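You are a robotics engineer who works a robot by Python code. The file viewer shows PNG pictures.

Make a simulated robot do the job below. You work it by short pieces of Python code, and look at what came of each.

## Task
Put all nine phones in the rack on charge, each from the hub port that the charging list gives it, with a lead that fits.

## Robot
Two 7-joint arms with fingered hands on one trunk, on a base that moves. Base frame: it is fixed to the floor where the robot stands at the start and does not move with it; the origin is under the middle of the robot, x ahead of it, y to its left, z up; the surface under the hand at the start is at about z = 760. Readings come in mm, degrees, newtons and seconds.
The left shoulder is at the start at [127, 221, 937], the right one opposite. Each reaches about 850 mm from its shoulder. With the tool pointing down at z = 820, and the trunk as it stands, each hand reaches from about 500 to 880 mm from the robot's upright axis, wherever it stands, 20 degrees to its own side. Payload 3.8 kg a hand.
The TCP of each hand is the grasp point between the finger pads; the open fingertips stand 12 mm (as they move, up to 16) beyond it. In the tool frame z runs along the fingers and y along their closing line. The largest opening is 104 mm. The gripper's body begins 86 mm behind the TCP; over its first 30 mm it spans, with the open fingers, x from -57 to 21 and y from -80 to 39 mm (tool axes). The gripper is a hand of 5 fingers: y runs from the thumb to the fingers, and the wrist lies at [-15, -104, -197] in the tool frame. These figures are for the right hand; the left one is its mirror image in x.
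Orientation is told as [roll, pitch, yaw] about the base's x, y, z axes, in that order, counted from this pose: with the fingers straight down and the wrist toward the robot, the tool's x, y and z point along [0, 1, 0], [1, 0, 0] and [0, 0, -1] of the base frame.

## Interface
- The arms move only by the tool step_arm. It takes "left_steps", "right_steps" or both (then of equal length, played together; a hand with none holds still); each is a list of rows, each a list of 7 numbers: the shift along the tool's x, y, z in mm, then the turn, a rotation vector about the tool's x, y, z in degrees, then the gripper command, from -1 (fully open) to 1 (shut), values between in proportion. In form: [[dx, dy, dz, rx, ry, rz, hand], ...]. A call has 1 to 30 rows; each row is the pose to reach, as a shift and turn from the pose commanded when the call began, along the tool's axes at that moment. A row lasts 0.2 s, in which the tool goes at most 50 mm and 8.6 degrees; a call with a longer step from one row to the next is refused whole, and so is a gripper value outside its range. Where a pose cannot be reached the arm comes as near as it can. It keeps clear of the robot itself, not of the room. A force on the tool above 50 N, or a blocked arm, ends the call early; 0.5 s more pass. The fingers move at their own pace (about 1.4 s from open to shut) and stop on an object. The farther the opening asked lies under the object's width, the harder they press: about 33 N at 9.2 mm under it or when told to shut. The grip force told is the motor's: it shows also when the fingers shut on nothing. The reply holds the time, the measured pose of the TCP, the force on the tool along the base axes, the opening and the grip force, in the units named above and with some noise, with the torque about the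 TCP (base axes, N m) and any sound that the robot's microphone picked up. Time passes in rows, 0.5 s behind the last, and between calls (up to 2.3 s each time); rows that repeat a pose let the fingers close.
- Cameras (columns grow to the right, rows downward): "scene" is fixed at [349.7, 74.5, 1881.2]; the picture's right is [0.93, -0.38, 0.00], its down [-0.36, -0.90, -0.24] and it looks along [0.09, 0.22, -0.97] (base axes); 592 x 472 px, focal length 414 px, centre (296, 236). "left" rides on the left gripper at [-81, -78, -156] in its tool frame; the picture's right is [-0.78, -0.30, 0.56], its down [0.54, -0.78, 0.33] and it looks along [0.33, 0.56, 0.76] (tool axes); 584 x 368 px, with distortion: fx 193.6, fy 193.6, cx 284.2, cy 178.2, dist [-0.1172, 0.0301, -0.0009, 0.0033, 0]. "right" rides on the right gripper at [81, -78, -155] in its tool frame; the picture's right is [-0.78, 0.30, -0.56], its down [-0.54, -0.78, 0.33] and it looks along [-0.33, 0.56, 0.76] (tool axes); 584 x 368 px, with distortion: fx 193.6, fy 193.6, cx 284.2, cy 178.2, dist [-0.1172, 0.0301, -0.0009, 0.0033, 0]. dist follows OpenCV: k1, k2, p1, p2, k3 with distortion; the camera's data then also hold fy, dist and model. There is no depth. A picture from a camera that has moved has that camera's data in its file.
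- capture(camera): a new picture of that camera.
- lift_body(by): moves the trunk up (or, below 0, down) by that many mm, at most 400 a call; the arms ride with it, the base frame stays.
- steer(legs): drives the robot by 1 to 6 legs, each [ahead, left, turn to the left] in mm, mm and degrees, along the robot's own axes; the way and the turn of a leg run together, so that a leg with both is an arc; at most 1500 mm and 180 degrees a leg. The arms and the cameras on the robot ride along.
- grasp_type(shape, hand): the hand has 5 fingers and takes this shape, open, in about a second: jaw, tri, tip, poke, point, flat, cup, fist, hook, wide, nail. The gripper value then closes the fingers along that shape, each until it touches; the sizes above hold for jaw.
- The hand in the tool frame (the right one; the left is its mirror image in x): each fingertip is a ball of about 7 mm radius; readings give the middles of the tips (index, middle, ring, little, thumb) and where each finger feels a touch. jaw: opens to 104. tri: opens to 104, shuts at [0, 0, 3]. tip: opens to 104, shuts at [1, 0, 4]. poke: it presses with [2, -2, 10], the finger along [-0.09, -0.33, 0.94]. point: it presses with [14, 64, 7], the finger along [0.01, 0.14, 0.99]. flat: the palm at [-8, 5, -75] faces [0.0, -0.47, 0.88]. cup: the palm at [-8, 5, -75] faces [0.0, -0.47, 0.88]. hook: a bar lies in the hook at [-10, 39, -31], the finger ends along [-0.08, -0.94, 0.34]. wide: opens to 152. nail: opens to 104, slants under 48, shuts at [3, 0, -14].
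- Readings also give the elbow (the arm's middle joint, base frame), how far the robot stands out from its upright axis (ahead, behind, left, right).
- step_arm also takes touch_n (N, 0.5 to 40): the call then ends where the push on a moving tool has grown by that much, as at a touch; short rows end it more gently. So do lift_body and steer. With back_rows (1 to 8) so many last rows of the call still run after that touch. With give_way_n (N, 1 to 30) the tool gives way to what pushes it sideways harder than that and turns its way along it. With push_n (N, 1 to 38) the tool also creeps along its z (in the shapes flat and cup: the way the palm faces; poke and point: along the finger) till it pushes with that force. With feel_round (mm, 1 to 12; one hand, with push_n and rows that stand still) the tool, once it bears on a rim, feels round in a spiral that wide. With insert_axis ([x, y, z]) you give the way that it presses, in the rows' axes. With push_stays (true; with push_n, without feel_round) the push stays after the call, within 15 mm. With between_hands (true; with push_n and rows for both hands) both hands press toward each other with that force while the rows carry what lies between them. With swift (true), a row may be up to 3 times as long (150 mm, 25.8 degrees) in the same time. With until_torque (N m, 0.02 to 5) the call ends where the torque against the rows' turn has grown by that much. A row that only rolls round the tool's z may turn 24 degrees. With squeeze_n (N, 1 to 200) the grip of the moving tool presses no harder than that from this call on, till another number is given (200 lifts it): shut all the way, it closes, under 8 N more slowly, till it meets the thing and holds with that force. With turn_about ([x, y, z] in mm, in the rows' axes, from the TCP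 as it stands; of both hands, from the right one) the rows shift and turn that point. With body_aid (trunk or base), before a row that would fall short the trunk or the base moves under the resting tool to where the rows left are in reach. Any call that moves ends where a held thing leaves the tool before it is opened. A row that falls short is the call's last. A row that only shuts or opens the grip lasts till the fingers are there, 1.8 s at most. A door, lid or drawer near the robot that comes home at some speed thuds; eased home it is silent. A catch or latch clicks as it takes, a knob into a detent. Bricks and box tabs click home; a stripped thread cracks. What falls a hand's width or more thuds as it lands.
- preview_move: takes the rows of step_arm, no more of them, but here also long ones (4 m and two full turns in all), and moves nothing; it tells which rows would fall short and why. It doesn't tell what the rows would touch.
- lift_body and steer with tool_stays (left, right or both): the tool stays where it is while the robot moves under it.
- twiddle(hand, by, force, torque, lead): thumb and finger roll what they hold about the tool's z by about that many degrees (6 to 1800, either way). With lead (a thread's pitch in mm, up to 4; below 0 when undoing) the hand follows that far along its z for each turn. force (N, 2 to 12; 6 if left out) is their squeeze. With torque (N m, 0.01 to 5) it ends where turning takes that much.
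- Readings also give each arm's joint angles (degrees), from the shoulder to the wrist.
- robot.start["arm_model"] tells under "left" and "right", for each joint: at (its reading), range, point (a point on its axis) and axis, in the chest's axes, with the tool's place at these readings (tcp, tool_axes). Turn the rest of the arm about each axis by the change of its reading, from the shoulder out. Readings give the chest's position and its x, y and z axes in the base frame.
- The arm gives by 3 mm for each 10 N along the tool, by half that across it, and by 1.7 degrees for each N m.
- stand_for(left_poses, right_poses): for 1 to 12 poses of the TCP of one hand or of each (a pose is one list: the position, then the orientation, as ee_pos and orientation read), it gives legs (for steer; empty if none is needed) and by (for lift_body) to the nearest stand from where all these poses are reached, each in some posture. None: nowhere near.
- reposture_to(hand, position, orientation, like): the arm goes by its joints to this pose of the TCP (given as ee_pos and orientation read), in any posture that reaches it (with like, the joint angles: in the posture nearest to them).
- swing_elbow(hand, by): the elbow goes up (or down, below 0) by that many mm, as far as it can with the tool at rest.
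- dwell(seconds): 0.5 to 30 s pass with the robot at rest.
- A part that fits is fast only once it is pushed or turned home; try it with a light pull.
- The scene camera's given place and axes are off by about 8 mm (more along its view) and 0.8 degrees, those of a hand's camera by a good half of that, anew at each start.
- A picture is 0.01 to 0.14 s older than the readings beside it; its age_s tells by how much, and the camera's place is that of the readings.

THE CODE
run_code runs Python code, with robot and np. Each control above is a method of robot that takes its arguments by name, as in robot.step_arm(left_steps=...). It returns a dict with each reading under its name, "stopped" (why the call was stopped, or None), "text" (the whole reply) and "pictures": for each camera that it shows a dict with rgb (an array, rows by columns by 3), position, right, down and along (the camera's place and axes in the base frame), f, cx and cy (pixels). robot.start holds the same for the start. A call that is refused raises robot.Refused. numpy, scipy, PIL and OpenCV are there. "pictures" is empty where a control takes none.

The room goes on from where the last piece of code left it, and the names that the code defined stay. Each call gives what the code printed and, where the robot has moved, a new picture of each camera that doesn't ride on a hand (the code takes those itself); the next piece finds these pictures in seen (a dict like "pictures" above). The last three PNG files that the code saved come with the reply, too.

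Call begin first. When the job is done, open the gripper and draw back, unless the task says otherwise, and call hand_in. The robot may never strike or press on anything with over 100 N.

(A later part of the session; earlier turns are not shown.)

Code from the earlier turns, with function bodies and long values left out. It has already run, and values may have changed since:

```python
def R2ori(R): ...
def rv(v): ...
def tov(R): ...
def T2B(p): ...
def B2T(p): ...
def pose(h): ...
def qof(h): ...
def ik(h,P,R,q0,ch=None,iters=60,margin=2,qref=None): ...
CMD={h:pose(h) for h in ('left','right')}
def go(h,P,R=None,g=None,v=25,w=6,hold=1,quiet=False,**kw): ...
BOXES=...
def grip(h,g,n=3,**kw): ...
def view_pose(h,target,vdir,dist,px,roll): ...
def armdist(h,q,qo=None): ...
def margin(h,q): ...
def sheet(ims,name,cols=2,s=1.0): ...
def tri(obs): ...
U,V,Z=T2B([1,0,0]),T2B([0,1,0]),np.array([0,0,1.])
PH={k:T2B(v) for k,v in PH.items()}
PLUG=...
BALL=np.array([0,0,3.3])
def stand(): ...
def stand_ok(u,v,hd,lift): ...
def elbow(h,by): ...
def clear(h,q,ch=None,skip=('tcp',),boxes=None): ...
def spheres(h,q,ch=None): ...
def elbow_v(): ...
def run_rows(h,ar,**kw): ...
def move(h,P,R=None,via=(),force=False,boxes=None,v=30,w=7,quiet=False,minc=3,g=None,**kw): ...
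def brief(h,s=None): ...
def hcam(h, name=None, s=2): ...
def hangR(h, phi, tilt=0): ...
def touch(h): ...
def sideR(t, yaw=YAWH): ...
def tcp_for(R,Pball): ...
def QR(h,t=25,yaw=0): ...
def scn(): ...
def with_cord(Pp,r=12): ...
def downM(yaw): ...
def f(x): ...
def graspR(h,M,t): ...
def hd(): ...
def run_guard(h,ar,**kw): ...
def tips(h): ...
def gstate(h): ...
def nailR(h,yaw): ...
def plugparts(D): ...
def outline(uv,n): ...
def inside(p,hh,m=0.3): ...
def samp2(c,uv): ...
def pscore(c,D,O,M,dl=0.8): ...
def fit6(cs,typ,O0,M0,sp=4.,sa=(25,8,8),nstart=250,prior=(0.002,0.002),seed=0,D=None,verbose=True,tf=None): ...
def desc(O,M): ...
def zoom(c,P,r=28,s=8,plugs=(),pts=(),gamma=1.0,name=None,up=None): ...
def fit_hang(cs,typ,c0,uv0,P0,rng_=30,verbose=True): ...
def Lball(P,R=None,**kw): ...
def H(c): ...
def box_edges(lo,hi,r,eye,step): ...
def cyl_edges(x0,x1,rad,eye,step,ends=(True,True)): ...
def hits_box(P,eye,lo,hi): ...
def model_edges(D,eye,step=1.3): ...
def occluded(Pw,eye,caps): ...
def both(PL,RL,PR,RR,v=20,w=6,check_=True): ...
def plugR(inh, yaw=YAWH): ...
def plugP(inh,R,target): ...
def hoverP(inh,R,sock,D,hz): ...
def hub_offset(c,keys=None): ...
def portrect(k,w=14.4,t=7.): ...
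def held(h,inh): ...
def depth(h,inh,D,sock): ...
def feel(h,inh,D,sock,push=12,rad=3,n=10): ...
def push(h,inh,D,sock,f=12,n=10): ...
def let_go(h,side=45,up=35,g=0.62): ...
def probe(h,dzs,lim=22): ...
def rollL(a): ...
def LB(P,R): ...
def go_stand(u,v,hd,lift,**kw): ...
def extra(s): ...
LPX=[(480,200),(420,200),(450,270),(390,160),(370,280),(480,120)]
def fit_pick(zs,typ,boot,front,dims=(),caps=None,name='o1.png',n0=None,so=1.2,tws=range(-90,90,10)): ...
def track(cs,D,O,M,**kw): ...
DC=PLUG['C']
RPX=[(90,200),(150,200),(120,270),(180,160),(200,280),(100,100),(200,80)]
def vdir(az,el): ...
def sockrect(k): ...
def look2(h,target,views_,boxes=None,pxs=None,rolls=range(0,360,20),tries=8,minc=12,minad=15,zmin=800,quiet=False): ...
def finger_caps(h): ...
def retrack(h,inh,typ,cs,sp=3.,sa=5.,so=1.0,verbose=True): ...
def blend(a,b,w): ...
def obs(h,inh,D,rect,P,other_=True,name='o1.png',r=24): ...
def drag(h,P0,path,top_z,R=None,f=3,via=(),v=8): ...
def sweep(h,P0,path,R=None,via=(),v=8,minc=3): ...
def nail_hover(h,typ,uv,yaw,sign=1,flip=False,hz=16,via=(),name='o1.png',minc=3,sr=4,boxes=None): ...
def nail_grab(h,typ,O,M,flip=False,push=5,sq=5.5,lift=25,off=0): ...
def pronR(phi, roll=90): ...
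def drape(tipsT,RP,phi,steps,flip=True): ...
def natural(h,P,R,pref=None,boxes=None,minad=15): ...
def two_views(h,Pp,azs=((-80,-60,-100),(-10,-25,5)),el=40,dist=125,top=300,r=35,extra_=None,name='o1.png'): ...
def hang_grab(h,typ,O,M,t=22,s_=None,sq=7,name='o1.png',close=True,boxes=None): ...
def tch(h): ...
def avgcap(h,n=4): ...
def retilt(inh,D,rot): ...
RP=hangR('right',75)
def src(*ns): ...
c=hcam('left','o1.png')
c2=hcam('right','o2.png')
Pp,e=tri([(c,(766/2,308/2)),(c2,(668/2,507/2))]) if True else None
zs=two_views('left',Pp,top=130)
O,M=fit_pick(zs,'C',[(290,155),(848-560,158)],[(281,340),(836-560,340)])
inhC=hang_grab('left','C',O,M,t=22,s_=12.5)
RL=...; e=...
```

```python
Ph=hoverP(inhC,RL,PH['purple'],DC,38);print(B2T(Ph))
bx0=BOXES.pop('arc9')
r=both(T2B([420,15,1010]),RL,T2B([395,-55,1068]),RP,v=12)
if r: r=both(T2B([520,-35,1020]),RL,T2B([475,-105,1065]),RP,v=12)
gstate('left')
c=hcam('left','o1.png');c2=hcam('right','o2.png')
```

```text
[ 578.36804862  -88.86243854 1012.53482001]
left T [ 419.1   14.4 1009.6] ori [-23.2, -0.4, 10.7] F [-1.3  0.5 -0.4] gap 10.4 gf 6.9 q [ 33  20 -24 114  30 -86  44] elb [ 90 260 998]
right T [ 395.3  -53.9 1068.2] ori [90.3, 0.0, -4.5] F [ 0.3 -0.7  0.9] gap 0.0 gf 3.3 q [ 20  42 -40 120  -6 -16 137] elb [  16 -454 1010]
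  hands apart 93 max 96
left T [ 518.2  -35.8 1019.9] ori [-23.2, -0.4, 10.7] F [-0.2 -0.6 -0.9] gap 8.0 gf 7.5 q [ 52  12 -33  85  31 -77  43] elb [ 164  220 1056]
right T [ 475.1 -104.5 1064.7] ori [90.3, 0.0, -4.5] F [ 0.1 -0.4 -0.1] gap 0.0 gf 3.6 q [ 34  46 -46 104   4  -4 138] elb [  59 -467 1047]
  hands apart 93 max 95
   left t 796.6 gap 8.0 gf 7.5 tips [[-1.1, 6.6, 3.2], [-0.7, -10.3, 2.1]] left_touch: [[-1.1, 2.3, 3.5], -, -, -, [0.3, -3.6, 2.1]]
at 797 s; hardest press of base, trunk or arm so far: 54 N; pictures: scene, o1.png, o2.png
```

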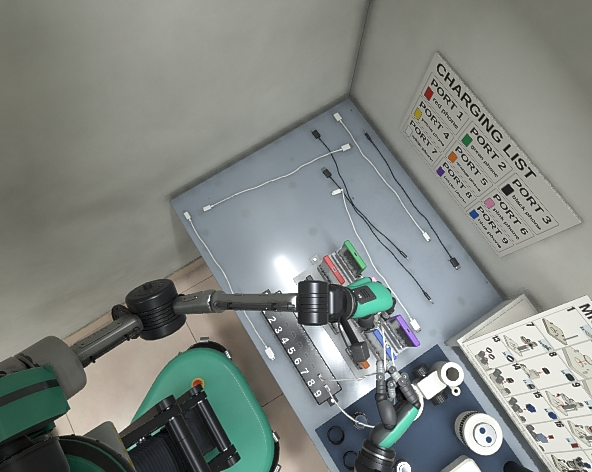

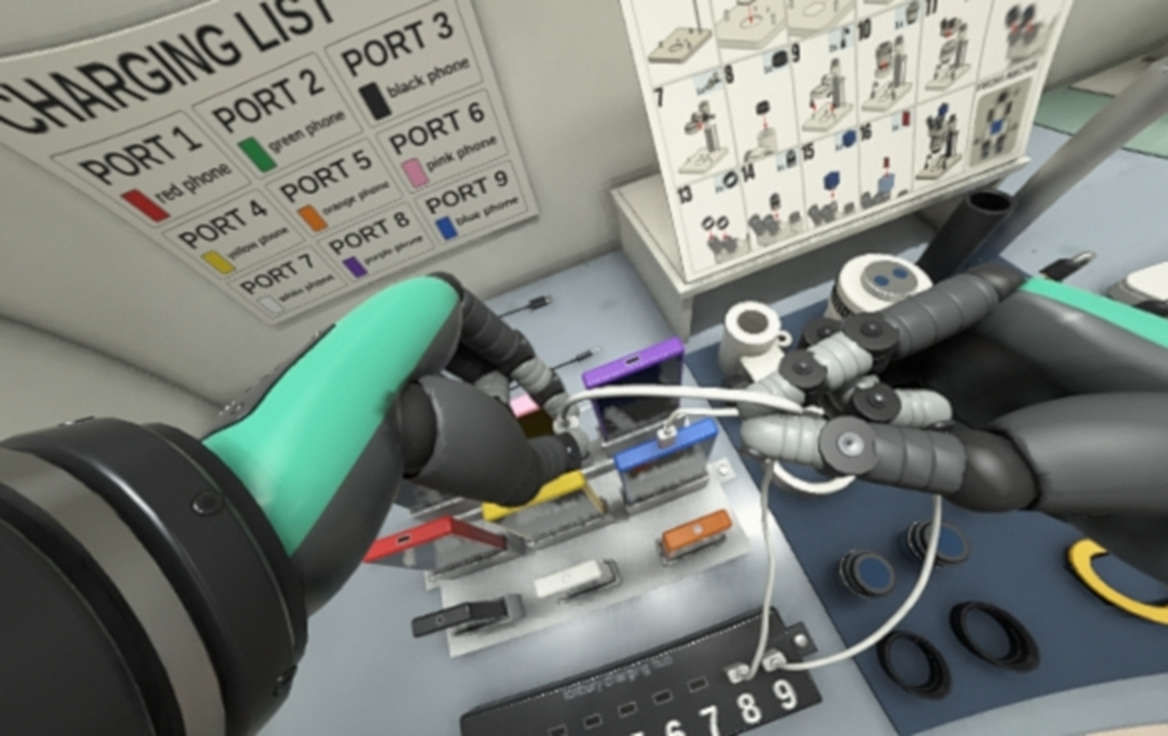

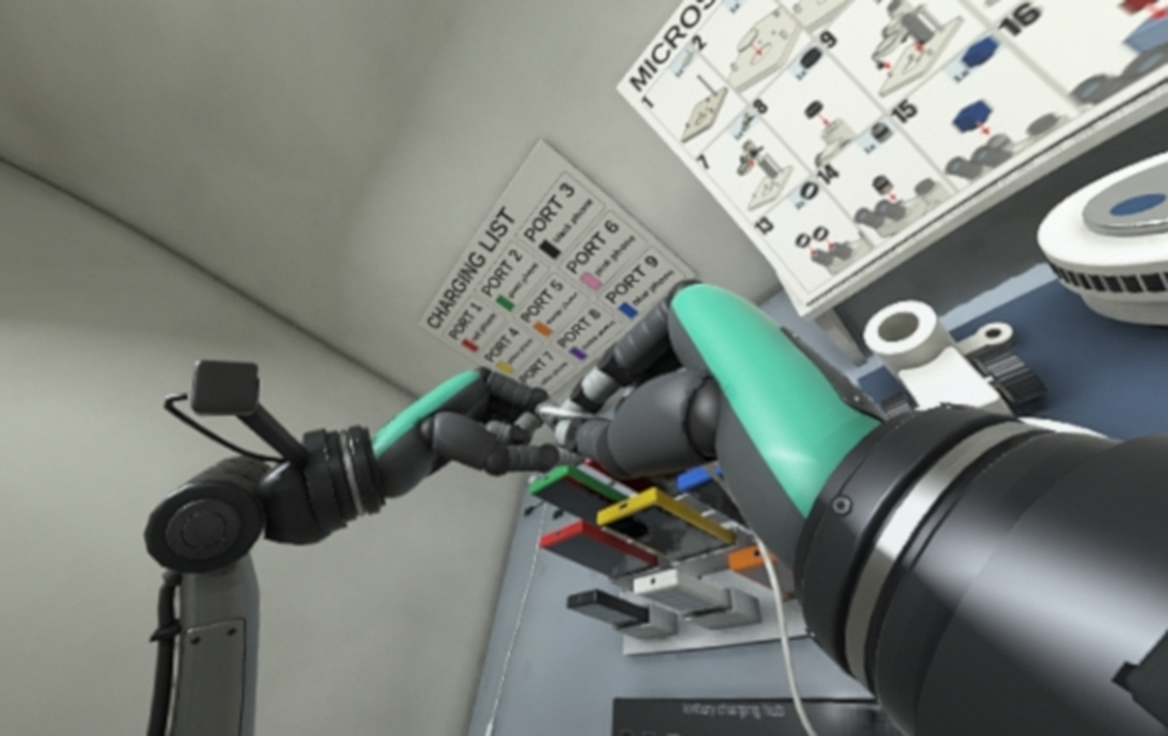

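```python
Ph=hoverP(inhC,RL,PH['purple'],DC,22)
r=both(Ph,RL,T2B([512,-155,1040]),RP,v=10)
grip('right',0.2,3)
go('right',CMD['right'][0]-RP[:,2]*50+Z*15,v=10)
go('right',CMD['right'][0]-RP[:,2]*25+Z*45,v=15)
gstate('left')
c=hcam('left','o1.png');c2=hcam('right','o2.png')
```

```text
left T [577.5 -87.6 997.1] ori [-23.2, -0.4, 10.6] F [-0.7 -0.4 -0.1] gap 6.6 gf 6.5 q [ 64   4 -42  59  34 -64  43] elb [ 200  163 1101]
right T [ 512.2 -154.5 1039. ] ori [90.1, -0.1, -4.7] F [0.7 0.2 0. ] gap 0.0 gf 2.9 q [ 40  48 -50  91   7   7 139] elb [  72 -474 1065]
  hands apart 102 max 103
right T [ 499.7 -202.7 1053.8] ori [90.1, -0.1, -4.7] F [-0.3 -0.3  0.1] gap 40.9 gf 0.0 q [ 39  56 -50  95  10  11 142] elb [  51 -506 1092]
right T [ 492.4 -225.7 1100.6] ori [90.1, -0.1, -4.7] F [ 0.3 -0.8  0.1] gap 40.9 gf 0.1 q [ 45  64 -53  99  12  10 147] elb [  44 -526 1125]
   left t 803.7 gap 5.8 gf 6.9 tips [[-1.3, 7.1, 4.1], [-0.4, -8.7, 2.2]] left_touch: [[-0.4, 2.6, 3.3], -, -, -, [-1.3, -4.1, 3.2]]
at 804 s; hardest press of base, trunk or arm so far: 54 N; pictures: scene, o1.png, o2.png
```

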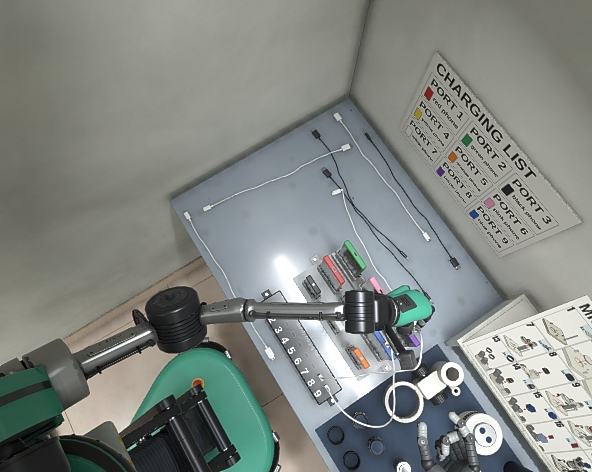

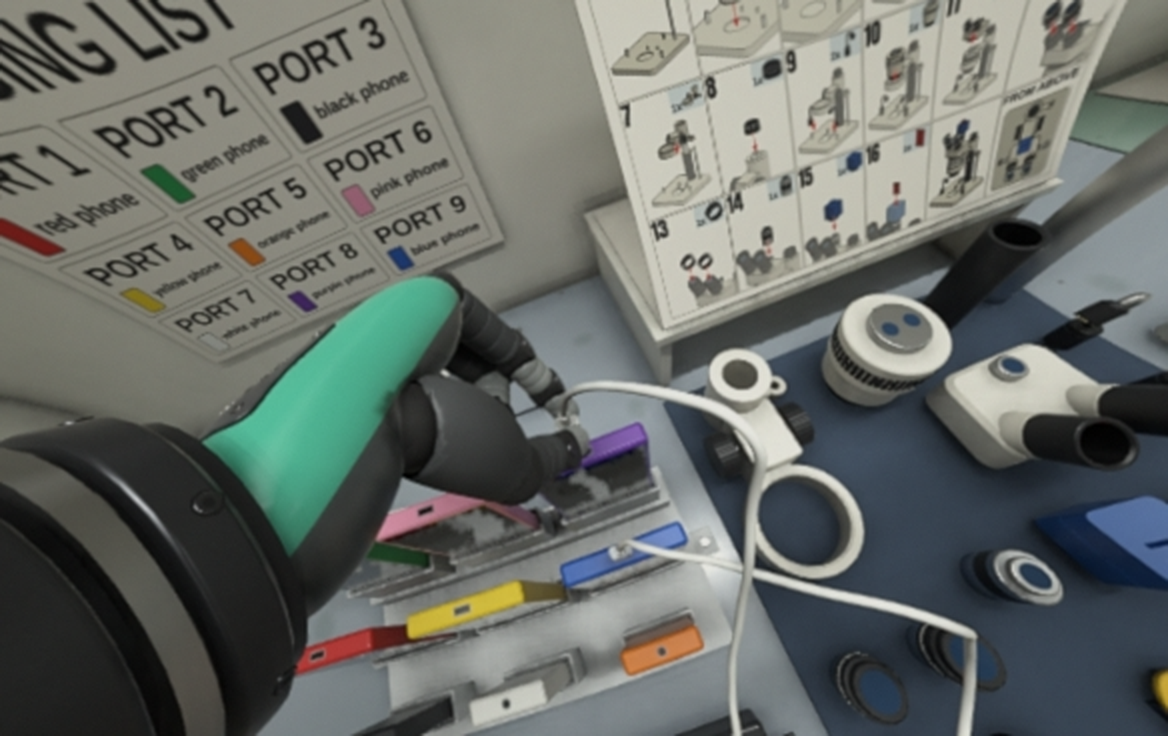

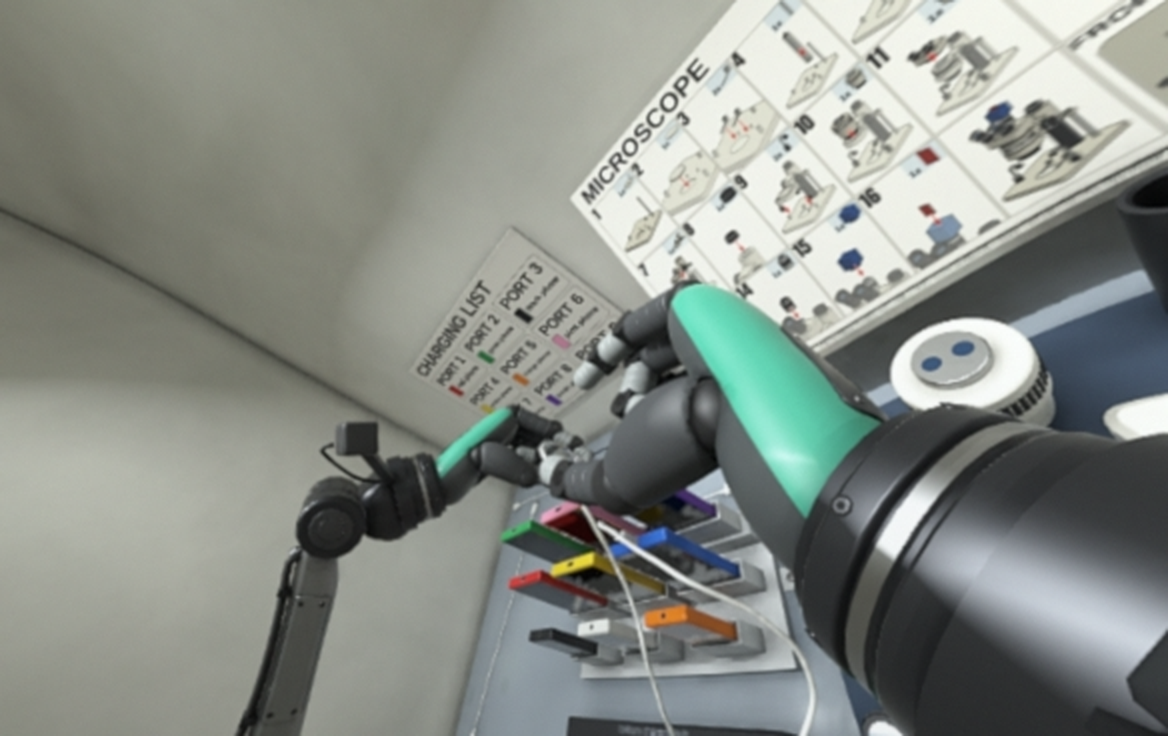

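```python
BOXES['arc9']=([355,-230,800],[530,-112,975])
bx=dict(BOXES);bx['arc8']=([400,-165,900],[580,-100,1055])
c2=look2('right',PH['purple']+Z*14,[(85,25,160),(75,25,170),(95,30,170),(85,35,170),(70,30,190),(100,35,190)],boxes=bx)
if c2 is not None:
    c=hcam('left');inh2,Os,M2=retrack('left',inhC,'C',[c2,c]);desc(*held('left',inh2))
    zs=obs('left',inh2,DC,[sockrect('purple')],PH['purple']+Z*20,r=30)
```

```text
no view 0
at 804 s; hardest press of base, trunk or arm so far: 54 N; pictures: none, as the robot has not moved
```

```python
from collections import Counter
def why(h,target,views_,boxes=None,pxs=None,rolls=range(0,360,20)):
    pxs=pxs or (LPX if h=='left' else RPX);q0=qof(h);p0,R0=CMD[h]
    for (az,el,dist) in views_:
        C=Counter();best=[]
        for px in pxs:
            for ro in rolls:
                P,R=view_pose(h,target,vdir(az,el),dist,px,ro);a=np.linalg.norm(tov(R0.T@R))
                if a>130: C['far']+=1;continue
                q,e=ik(h,P,R,q0,iters=25)
                if e>.5: C['ik']+=1;continue
                cl=clear(h,q,skip=(),boxes=boxes);ad=armdist(h,q);best.append((min(cl[0],ad),cl,round(ad),px,ro))
        best.sort(key=lambda a:-a[0]);print((az,el,dist),dict(C),best[:2])
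print(RPX,LPX)
why('right',PH['purple']+Z*14,[(85,25,160),(85,35,200),(70,30,190),(100,35,190),(60,35,220),(85,45,220),(110,30,220)],boxes=bx)
```

```text
[(90, 200), (150, 200), (120, 270), (180, 160), (200, 280), (100, 100), (200, 80)] [(480, 200), (420, 200), (450, 270), (390, 160), (370, 280), (480, 120)]
(85, 25, 160) {'far': 40, 'ik': 71} [(-26, (-26, 'h2-arc9'), 105, (100, 100), 340), (-28, (-28, 'h2-arc9'), 97, (90, 200), 0)]
(85, 35, 200) {'far': 42, 'ik': 61} [(-3, (-3, 'tcp-arc9'), 138, (100, 100), 280), (-7, (-7, 'h3-arc8'), 94, (100, 100), 340)]
(70, 30, 190) {'far': 40, 'ik': 52} [(4, (4, 'h2-micro2'), 124, (120, 270), 240), (-3, (-3, 'tcp-micro2'), 132, (90, 200), 220)]
(100, 35, 190) {'ik': 67, 'far': 41} [(-9, (-9, 'thumb-arc9'), 128, (90, 200), 340), (-12, (-12, 'h2-micro2'), 128, (90, 200), 320)]
(60, 35, 220) {'far': 38, 'ik': 24} [(45, (45, 'thumb-arc9'), 113, (120, 270), 220), (39, (39, 'tcp-micro2'), 113, (90, 200), 200)]
(85, 45, 220) {'far': 43, 'ik': 55} [(22, (22, 'h3-poster'), 92, (200, 280), 320), (0, (0, 'h3-arc9'), 113, (100, 100), 300)]
(110, 30, 220) {'ik': 84, 'far': 42} []
at 804 s; hardest press of base, trunk or arm so far: 54 N; pictures: none, as the robot has not moved
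```

```python
c2=look2('right',PH['purple']+Z*14,[(65,32,190),(60,35,190),(70,35,205),(60,35,220),(85,45,220)],boxes=bx)
if c2 is not None:
    c=hcam('left');inh2,Os,M2=retrack('left',inhC,'C',[c2,c]);desc(*held('left',inh2))
    zs=obs('left',inh2,DC,[sockrect('purple')],PH['purple']+Z*20,r=30)
```

```text
right T [ 640.2 -186.   919.1] ori [43.8, -15.6, 10.0] F [ 0.2 -0.2  0.4] gap 40.9 gf 0.1 q [ 73  23 -88  33 -20  24 141] elb [ 192 -359 1130]
   view (65, 32, 190, (150, 200))
  track inl 0.72 offs [0.5 0.5] moved 5.5 [2.8 0.9 6.3] {}
  plug O [578.  -85.  976.2] axis [-0.008  0.108 -0.994] normal yaw -2.5
at 806 s; hardest press of base, trunk or arm so far: 54 N; pictures: scene, o1.png
```

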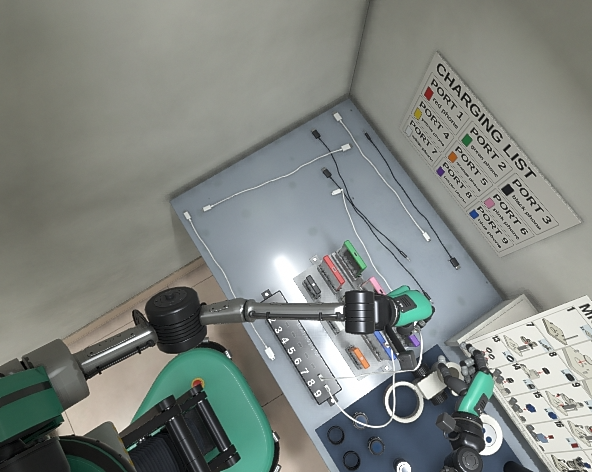

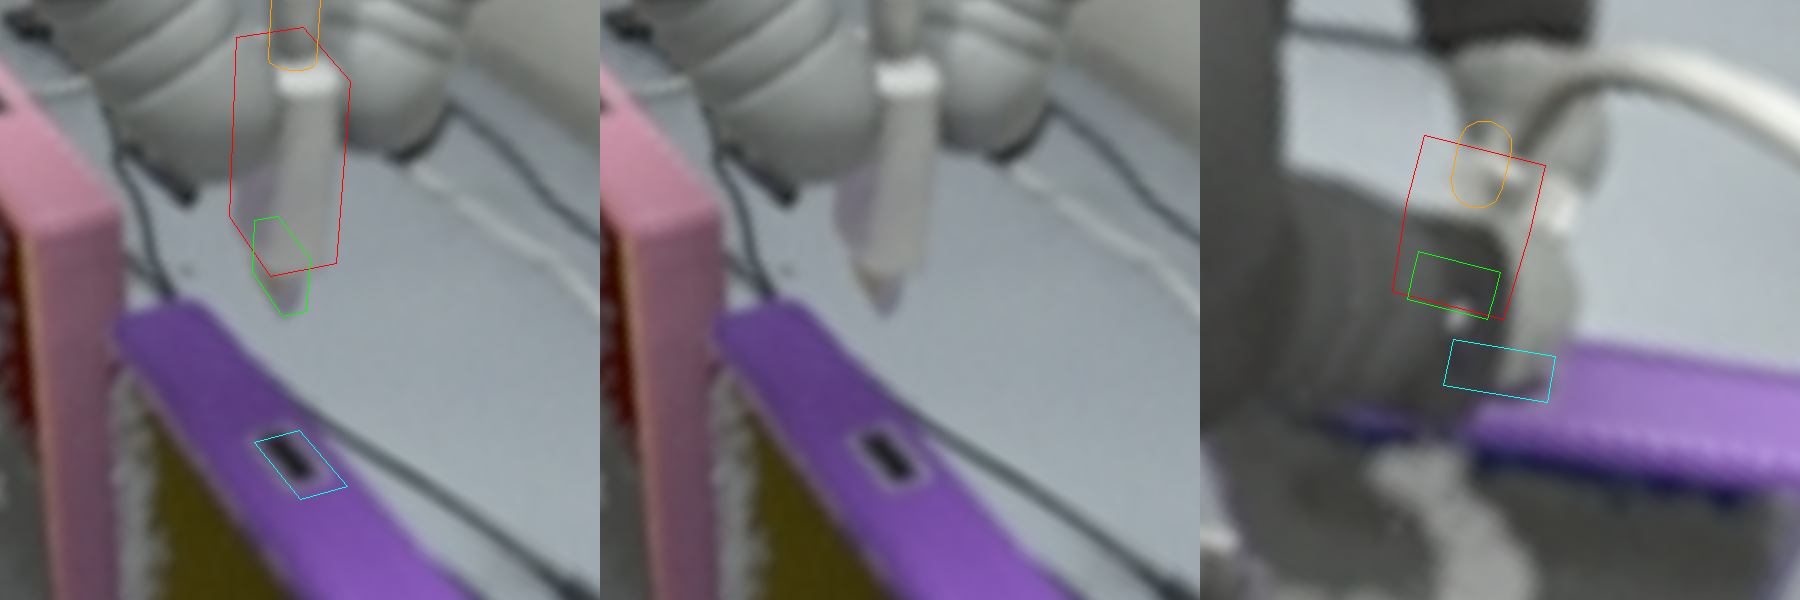

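```python
def multi(h,inh,typ,cs,tilts=(-20,-10,0,10,20),offs=(-2,0,2),P=None,r=24,name='o1.png',so=1.0):
    D=PLUG[typ];res=[];p,R=pose(h)
    for a in tilts:
        for o in offs:
            M=inh[1]@rv([0,0,a]);s_=(inh[0]-BALL)@inh[1][:,0];ax=inh[0]-inh[1][:,0]*s_
            i0=(ax+M[:,0]*s_+M[:,1]*o,M)
            i2,Os,M2=retrack(h,i0,typ,cs,verbose=False,so=so);res.append((track.q,a,o,i2,Os,M2))
    res.sort(key=lambda x:-x[0])
    for x in res[:5]:
        O,M=held(h,x[3]);print('  q',round(x[0],2),x[1],x[2],'O',B2T(O).round(1),'axis',B2T(M[:,0]).round(3),'nyaw',round(np.degrees(np.arctan2(*B2T(M[:,2])[1::-1])),1))
    x=res[0];O,M=held(h,x[3]);P=O-M[:,0]*10 if P is None else P
    sheet([zoom(c_,P,r,10,[(D,o_,x[5])],gamma=.8) for c_,o_ in zip(cs,x[4])]+[zoom(c_,P,r,10,gamma=.8) for c_ in cs],name,len(cs))
    return x[3]
c2=avgcap('right',3);c=avgcap('left',3)
inh2=multi('left',inhC,'C',[c2,c])
```

```text
q 4.29 0 2 O [578.  -84.9 976.1] axis [-0.01   0.108 -0.994] nyaw -2.7
  q 4.2 -10 0 O [575.6 -90.7 978.1] axis [-0.088 -0.085 -0.993] nyaw -10.3
  q 4.2 10 0 O [576.2 -89.2 978.3] axis [-0.031  0.049 -0.998] nyaw -6.3
  q 4.15 -10 -2 O [575.8 -92.2 978.3] axis [-0.076 -0.149 -0.986] nyaw -15.6
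  q 4.14 20 0 O [577.  -87.4 977.7] axis [-0.003  0.13  -0.992] nyaw -2.4
at 806 s; hardest press of base, trunk or arm so far: 54 N; pictures: o1.png
```

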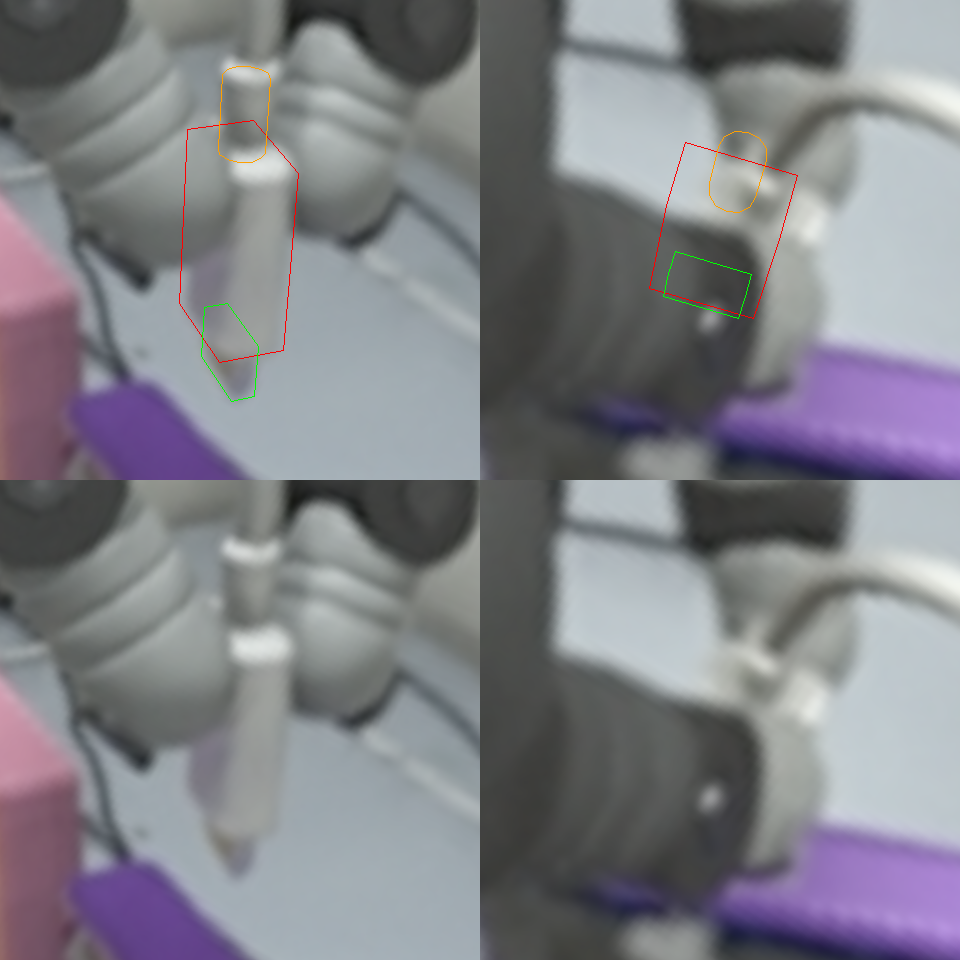

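```python
h='left'
grip(h,1.0,3,squeeze_n=20);gstate(h)
go(h,CMD[h][0]-Z*16,v=5)
c2=avgcap('right',3);c=avgcap('left',3)
i0=retilt(inhC,DC,[0,0,3])
inh2=multi('left',i0,'C',[c2,c],tilts=(-4,0,4),offs=(-1,0,1))
print(depth(h,inh2,DC,PH['purple']),depth(h,inhC,DC,PH['purple']))
```

```text
left t 806.8 gap 5.1 gf 19.7 tips [[-1.2, 6.5, 3.4], [0.2, -9.0, 2.2]] left_touch: [[-1.0, 3.3, 3.0], -, -, -, [-1.4, -4.1, 2.9]]
left T [578.5 -88.9 980.7] ori [-23.2, -0.3, 10.6] F [0.4 0.  0.3] gap 5.1 gf 19.8 q [ 63   4 -42  58  33 -62  42] elb [ 194  167 1093]
  q 3.94 0 1 O [577.1 -85.6 962.6] axis [-0.039  0.084 -0.996] nyaw 2.9
  q 3.93 -4 1 O [577.1 -85.8 962.7] axis [-0.041  0.083 -0.996] nyaw 2.9
  q 3.91 -4 -1 O [575.  -90.3 965.7] axis [-0.071 -0.002 -0.997] nyaw 3.8
  q 3.89 -4 0 O [575.  -90.4 965.6] axis [-0.075 -0.007 -0.997] nyaw 4.1
  q 3.86 4 -1 O [575.6 -88.  965.4] axis [-0.036  0.162 -0.986] nyaw 7.4
[-1.1  4.3  4.8] [ 0.2 -0.1  6.2]
at 808 s; hardest press of base, trunk or arm so far: 54 N; pictures: scene, o1.png
```

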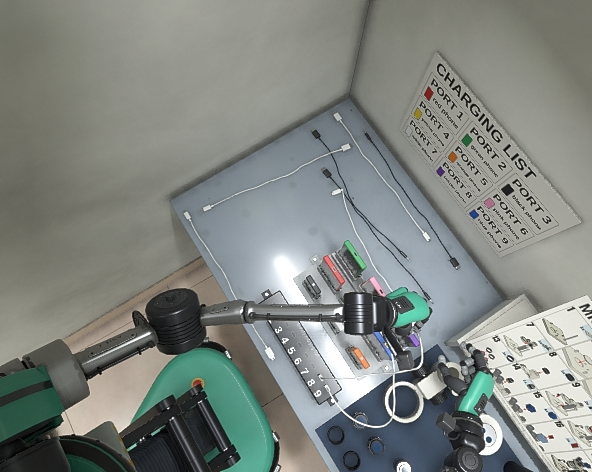

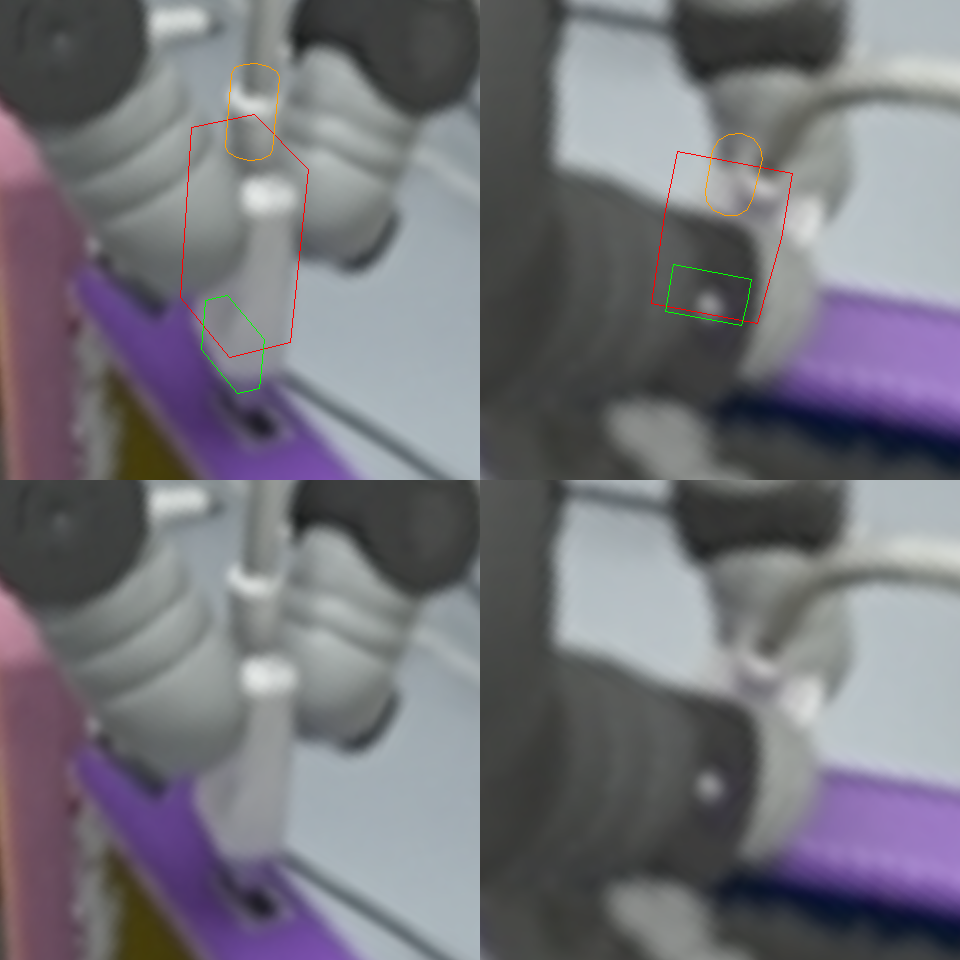

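```python
go(h,CMD[h][0]-Z*9+U*0.3,v=0.8,touch_n=2.5);print(depth(h,inhC,DC,PH['purple']))
c2=avgcap('right',4)
O,M=held(h,inhC)
sheet([zoom(c2,PH['purple']+Z*6,16,16,[(DC,O,M)],[sockrect('purple')],gamma=.6),zoom(c2,PH['purple']+Z*6,16,16,gamma=.6)],'o1.png')
```

```text
>> stopped in row 9 (left hand): touch
left T [580.5 -90.9 976.7] ori [-23.2, -0.3, 10.6] F [-0.1 -0.7 -0.3] gap 4.8 gf 20.1 q [ 63   3 -42  57  33 -61  42] elb [ 197  161 1095]
[ 2.2 -2.1  2.2]
at 810 s; hardest press of base, trunk or arm so far: 54 N; pictures: scene, o1.png
```

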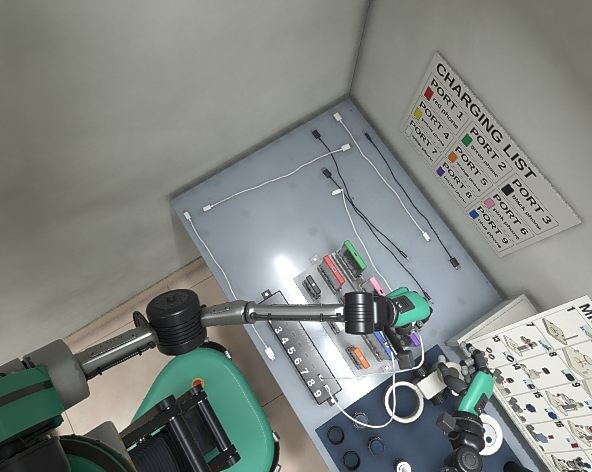

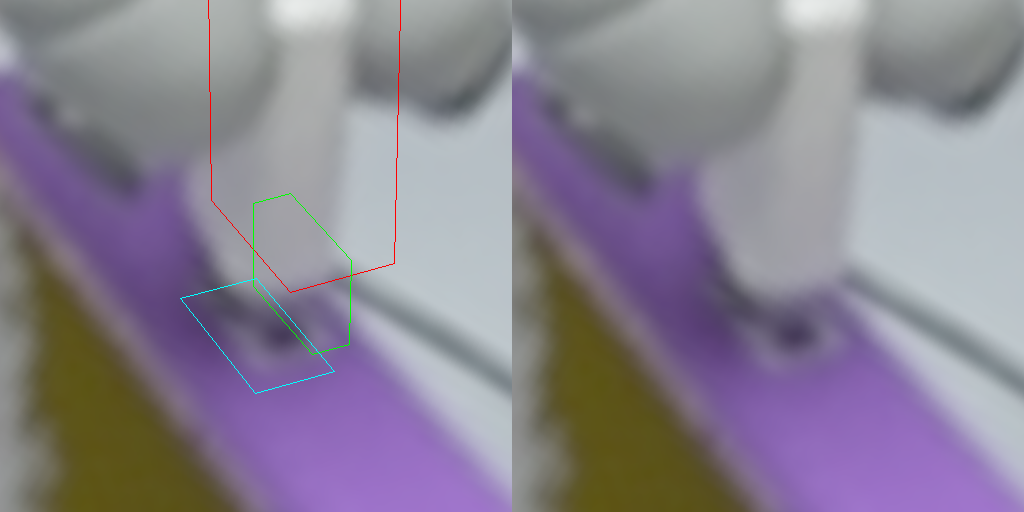

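```python
feel(h,inhC,DC,PH['purple'],push=16,rad=3)
c2=avgcap('right',4)
O,M=held(h,inhC)
sheet([zoom(c2,PH['purple']+Z*6,16,16,[(DC,O,M)],[sockrect('purple')],gamma=.6),zoom(c2,PH['purple']+Z*6,16,16,gamma=.6)],'o1.png')
```

```text
>> the left tool went since the first touch: [2.7, -4.1, -4.1]
left T [581.  -95.8 971.1] ori [-22.8, -0.2, 10.7] F [ 0.  -0.4  5.2] gap 4.7 gf 19.7 q [ 63   1 -42  55  32 -60  41] elb [ 195  158 1097]
  tip vs socket [ 2.6 -6.8 -3.4]
   left t 827.3 gap 4.7 gf 19.7 tips [[-0.7, 5.6, 2.7], [0.2, -9.0, 2.2]] left_touch: [[-0.5, 2.7, 2.9], -, -, -, [-0.9, -4.5, 2.6]]
at 827 s; hardest press of base, trunk or arm so far: 54 N; pictures: scene, o1.png
```

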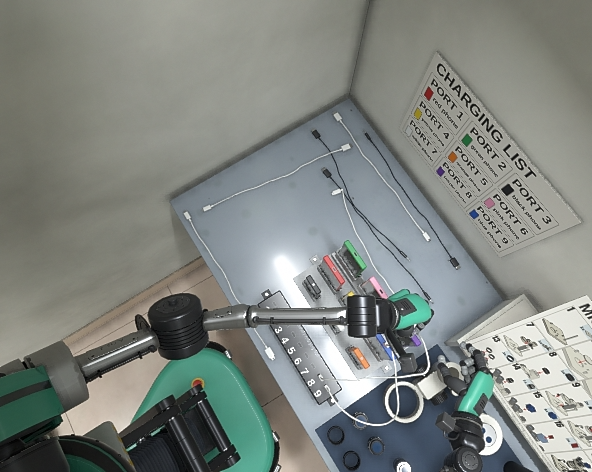

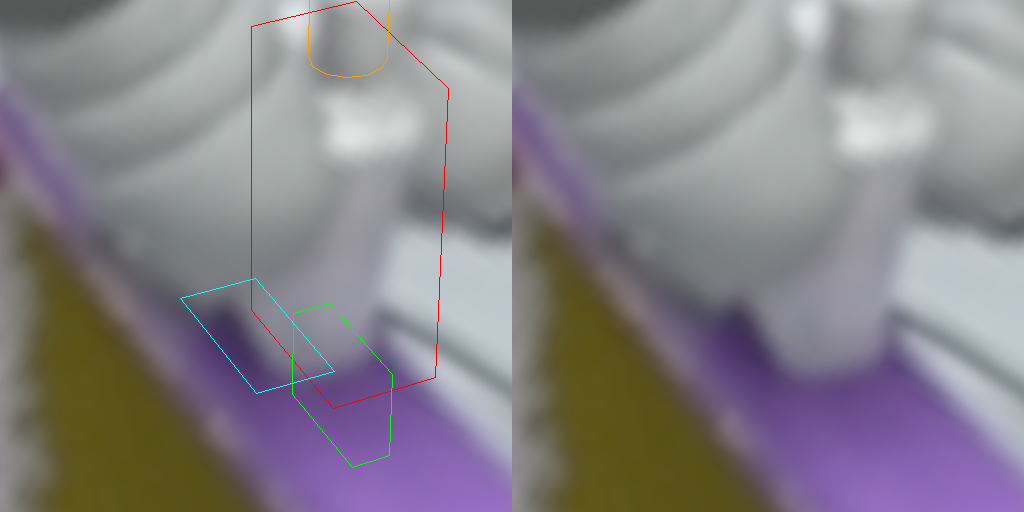

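```python
p,Rc=CMD[h]
go(h,p+Z*1.0,v=1,quiet=True)
p,Rc=CMD[h]
go(h,p+V*5.5-U*2.2+Z*0.8,v=0.8)
c2=avgcap('right',4);c=avgcap('left',2)
O,M=held(h,inhC);print(depth(h,inhC,DC,PH['purple']));gstate(h)
sheet([zoom(c2,PH['purple']+Z*10,20,14,[(DC,O,M)],[sockrect('purple')],gamma=.6),zoom(c2,PH['purple']+Z*10,20,14,gamma=.6),zoom(c,PH['purple']+Z*15,20,14,[(DC,O,M)],[sockrect('purple')],gamma=.8)],'o1.png',3)
```

```text
left T [580.1 -90.8 972.7] ori [-22.8, -0.1, 10.7] F [-0.9 -2.4  3.1] gap 4.7 gf 20.0 q [ 63   2 -42  56  32 -61  42] elb [ 192  160 1094]
[ 1.7 -1.8 -1.8]
   left t 829.6 gap 4.7 gf 20.0 tips [[-0.7, 5.6, 2.7], [-0.9, -9.4, 2.4]] left_touch: [[-0.9, 3.0, 3.0], -, -, -, [-1.5, -3.9, 3.0]]
at 830 s; hardest press of base, trunk or arm so far: 54 N; pictures: scene, o1.png
```

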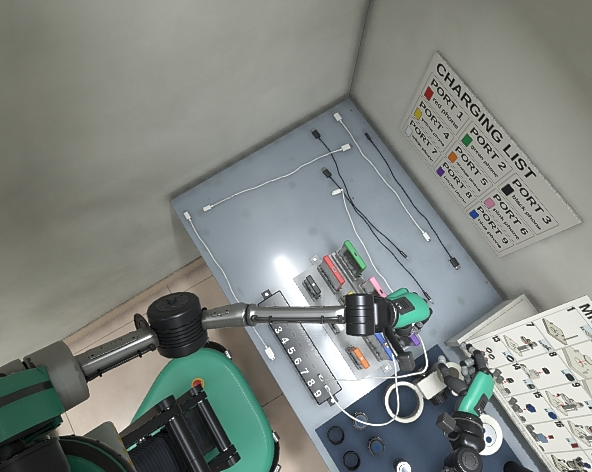

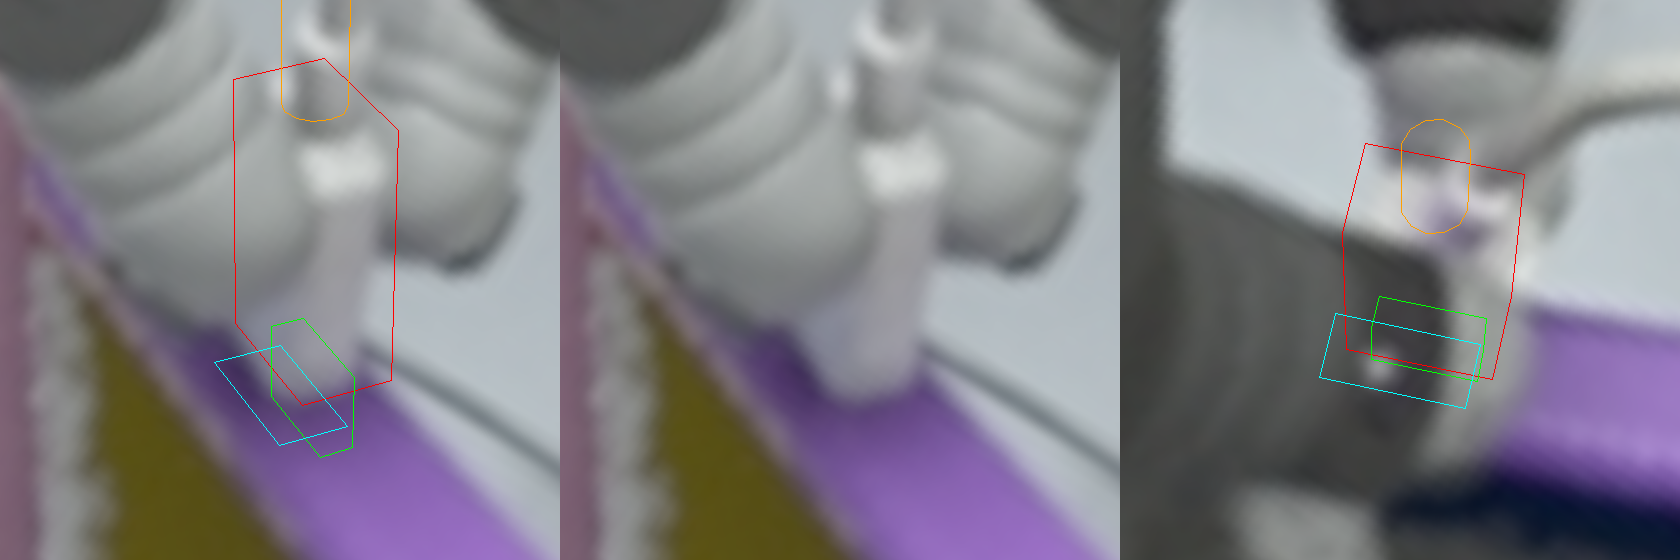

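```python
p,Rc=CMD[h]
go(h,p+V*2.5-U*1.2+Z*0.5,v=0.8,hold=3)
c2=avgcap('right',4);c=avgcap('left',2)
O,M=held(h,inhC);print(depth(h,inhC,DC,PH['purple']));gstate(h)
sheet([zoom(c2,PH['purple']+Z*10,20,14,[(DC,O,M)],[sockrect('purple')],gamma=.6),zoom(c2,PH['purple']+Z*10,20,14,gamma=.6),zoom(c,PH['purple']+Z*15,20,14,[(DC,O,M)],[sockrect('purple')],gamma=.8)],'o1.png',3)
```

```text
left T [578.6 -87.9 973.2] ori [-22.8, -0.2, 10.6] F [ 0.4 -2.6  3.9] gap 4.7 gf 19.6 q [ 62   3 -41  57  32 -62  42] elb [ 191  164 1092]
[ 0.2  1.1 -1.3]
   left t 831.1 gap 4.7 gf 19.6 tips [[-0.7, 5.6, 2.7], [-0.9, -9.4, 2.4]] left_touch: [[-0.7, 2.5, 2.7], -, -, -, [-0.8, -3.8, 1.8]]
at 831 s; hardest press of base, trunk or arm so far: 54 N; pictures: scene, o1.png
```

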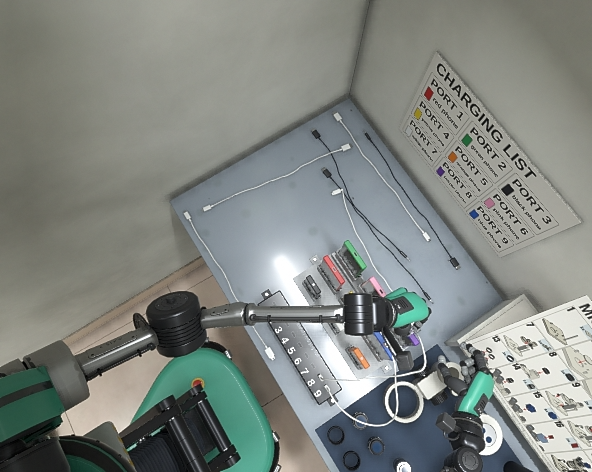

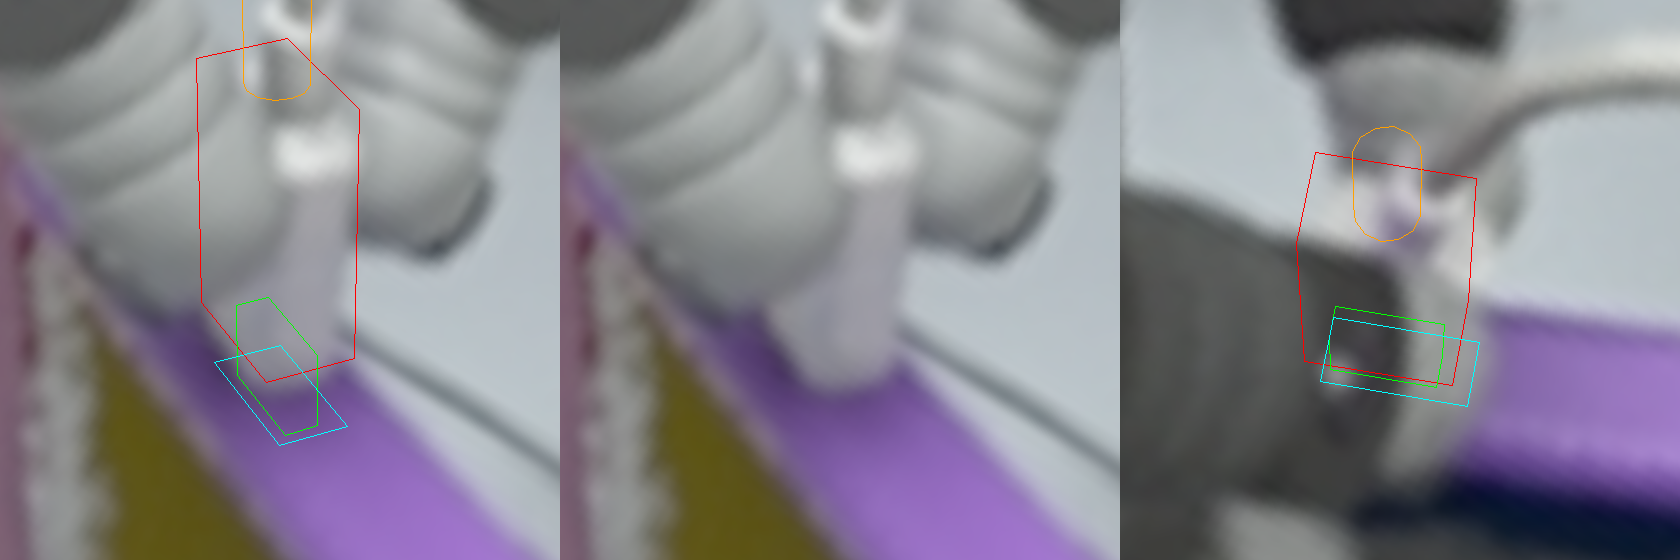

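```python
p,Rc=CMD[h]
go(h,p+U*0.6,v=0.8,quiet=True)
probe(h,[-1,-2,-3,-4,-5],lim=15)
c2=avgcap('right',4);c=avgcap('left',2)
O,M=held(h,inhC);print(depth(h,inhC,DC,PH['purple']));gstate(h)
sheet([zoom(c2,PH['purple']+Z*10,20,14,[(DC,O,M)],[sockrect('purple')],gamma=.6),zoom(c2,PH['purple']+Z*10,20,14,gamma=.6),zoom(c,PH['purple']+Z*15,20,14,[(DC,O,M)],[sockrect('purple')],gamma=.8)],'o1.png',3)
```

```text
cmd -1 z 973.2 F [ 0.2 -2.8  5.2] tips [-0.8 -1.9  2.6] gap 4.7
  cmd -2 z 973.0 F [ 0.1 -2.9  6.3] tips [-0.8 -1.9  2.6] gap 4.7
  cmd -3 z 972.8 F [ 0.3 -2.7  7.2] tips [-0.8 -1.9  2.6] gap 4.7
  cmd -4 z 972.8 F [-0.2 -2.9  7.4] tips [-0.8 -1.9  2.6] gap 4.7
  cmd -5 z 971.3 F [ 0.3 -3.   8.7] tips [-0.8 -1.9  2.6] gap 4.7
[ 0.4 -0.2 -3.2]
   left t 836.1 gap 4.7 gf 19.8 tips [[-0.7, 5.6, 2.7], [-0.9, -9.4, 2.4]] left_touch: [[-1.4, 2.4, 3.3], -, -, -, [-0.9, -4.3, 2.3]]
at 836 s; hardest press of base, trunk or arm so far: 54 N; pictures: scene, o1.png
```

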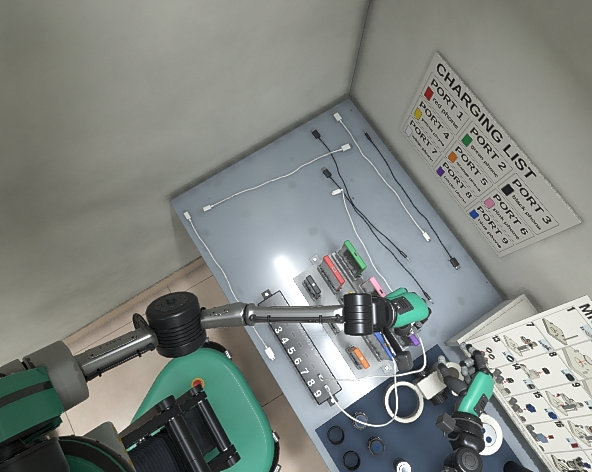

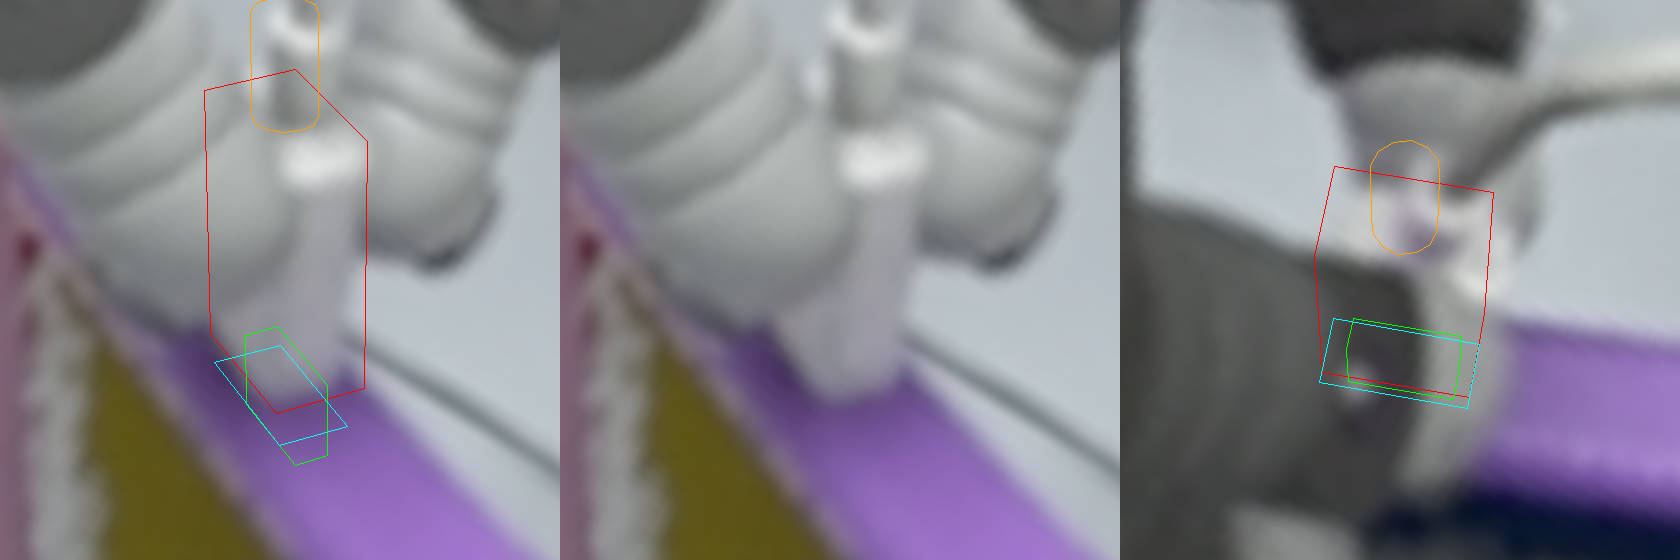

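```python
push(h,inhC,DC,PH['purple'],f=16,n=10)
c2=avgcap('right',4);c=avgcap('left',2)
O,M=held(h,inhC)
sheet([zoom(c2,PH['purple']+Z*10,20,14,[(DC,O,M)],[sockrect('purple')],gamma=.6),zoom(c2,PH['purple']-Z*10,70,4,gamma=.8),zoom(c,PH['purple']+Z*15,20,14,[(DC,O,M)],[sockrect('purple')],gamma=.8)],'o1.png',3)
```

```text
>> heard: snap
left T [579.9 -89.  967.9] ori [-23.2, -0.8, 10.5] F [-0.2 -2.3 13.4] gap 5.4 gf 20.0 q [ 62   3 -41  57  32 -60  41] elb [ 190  162 1092]
  tip vs socket [ 1.8 -0.1 -6.6]
   left t 838.3 gap 5.4 gf 20.0 tips [[-0.8, 7.7, 2.7], [-0.6, -8.1, 1.9]] left_touch: [[-1.1, 2.9, 3.1], -, -, -, [-1.0, -4.2, 2.4]]
at 838 s; hardest press of base, trunk or arm so far: 54 N; pictures: scene, o1.png
```

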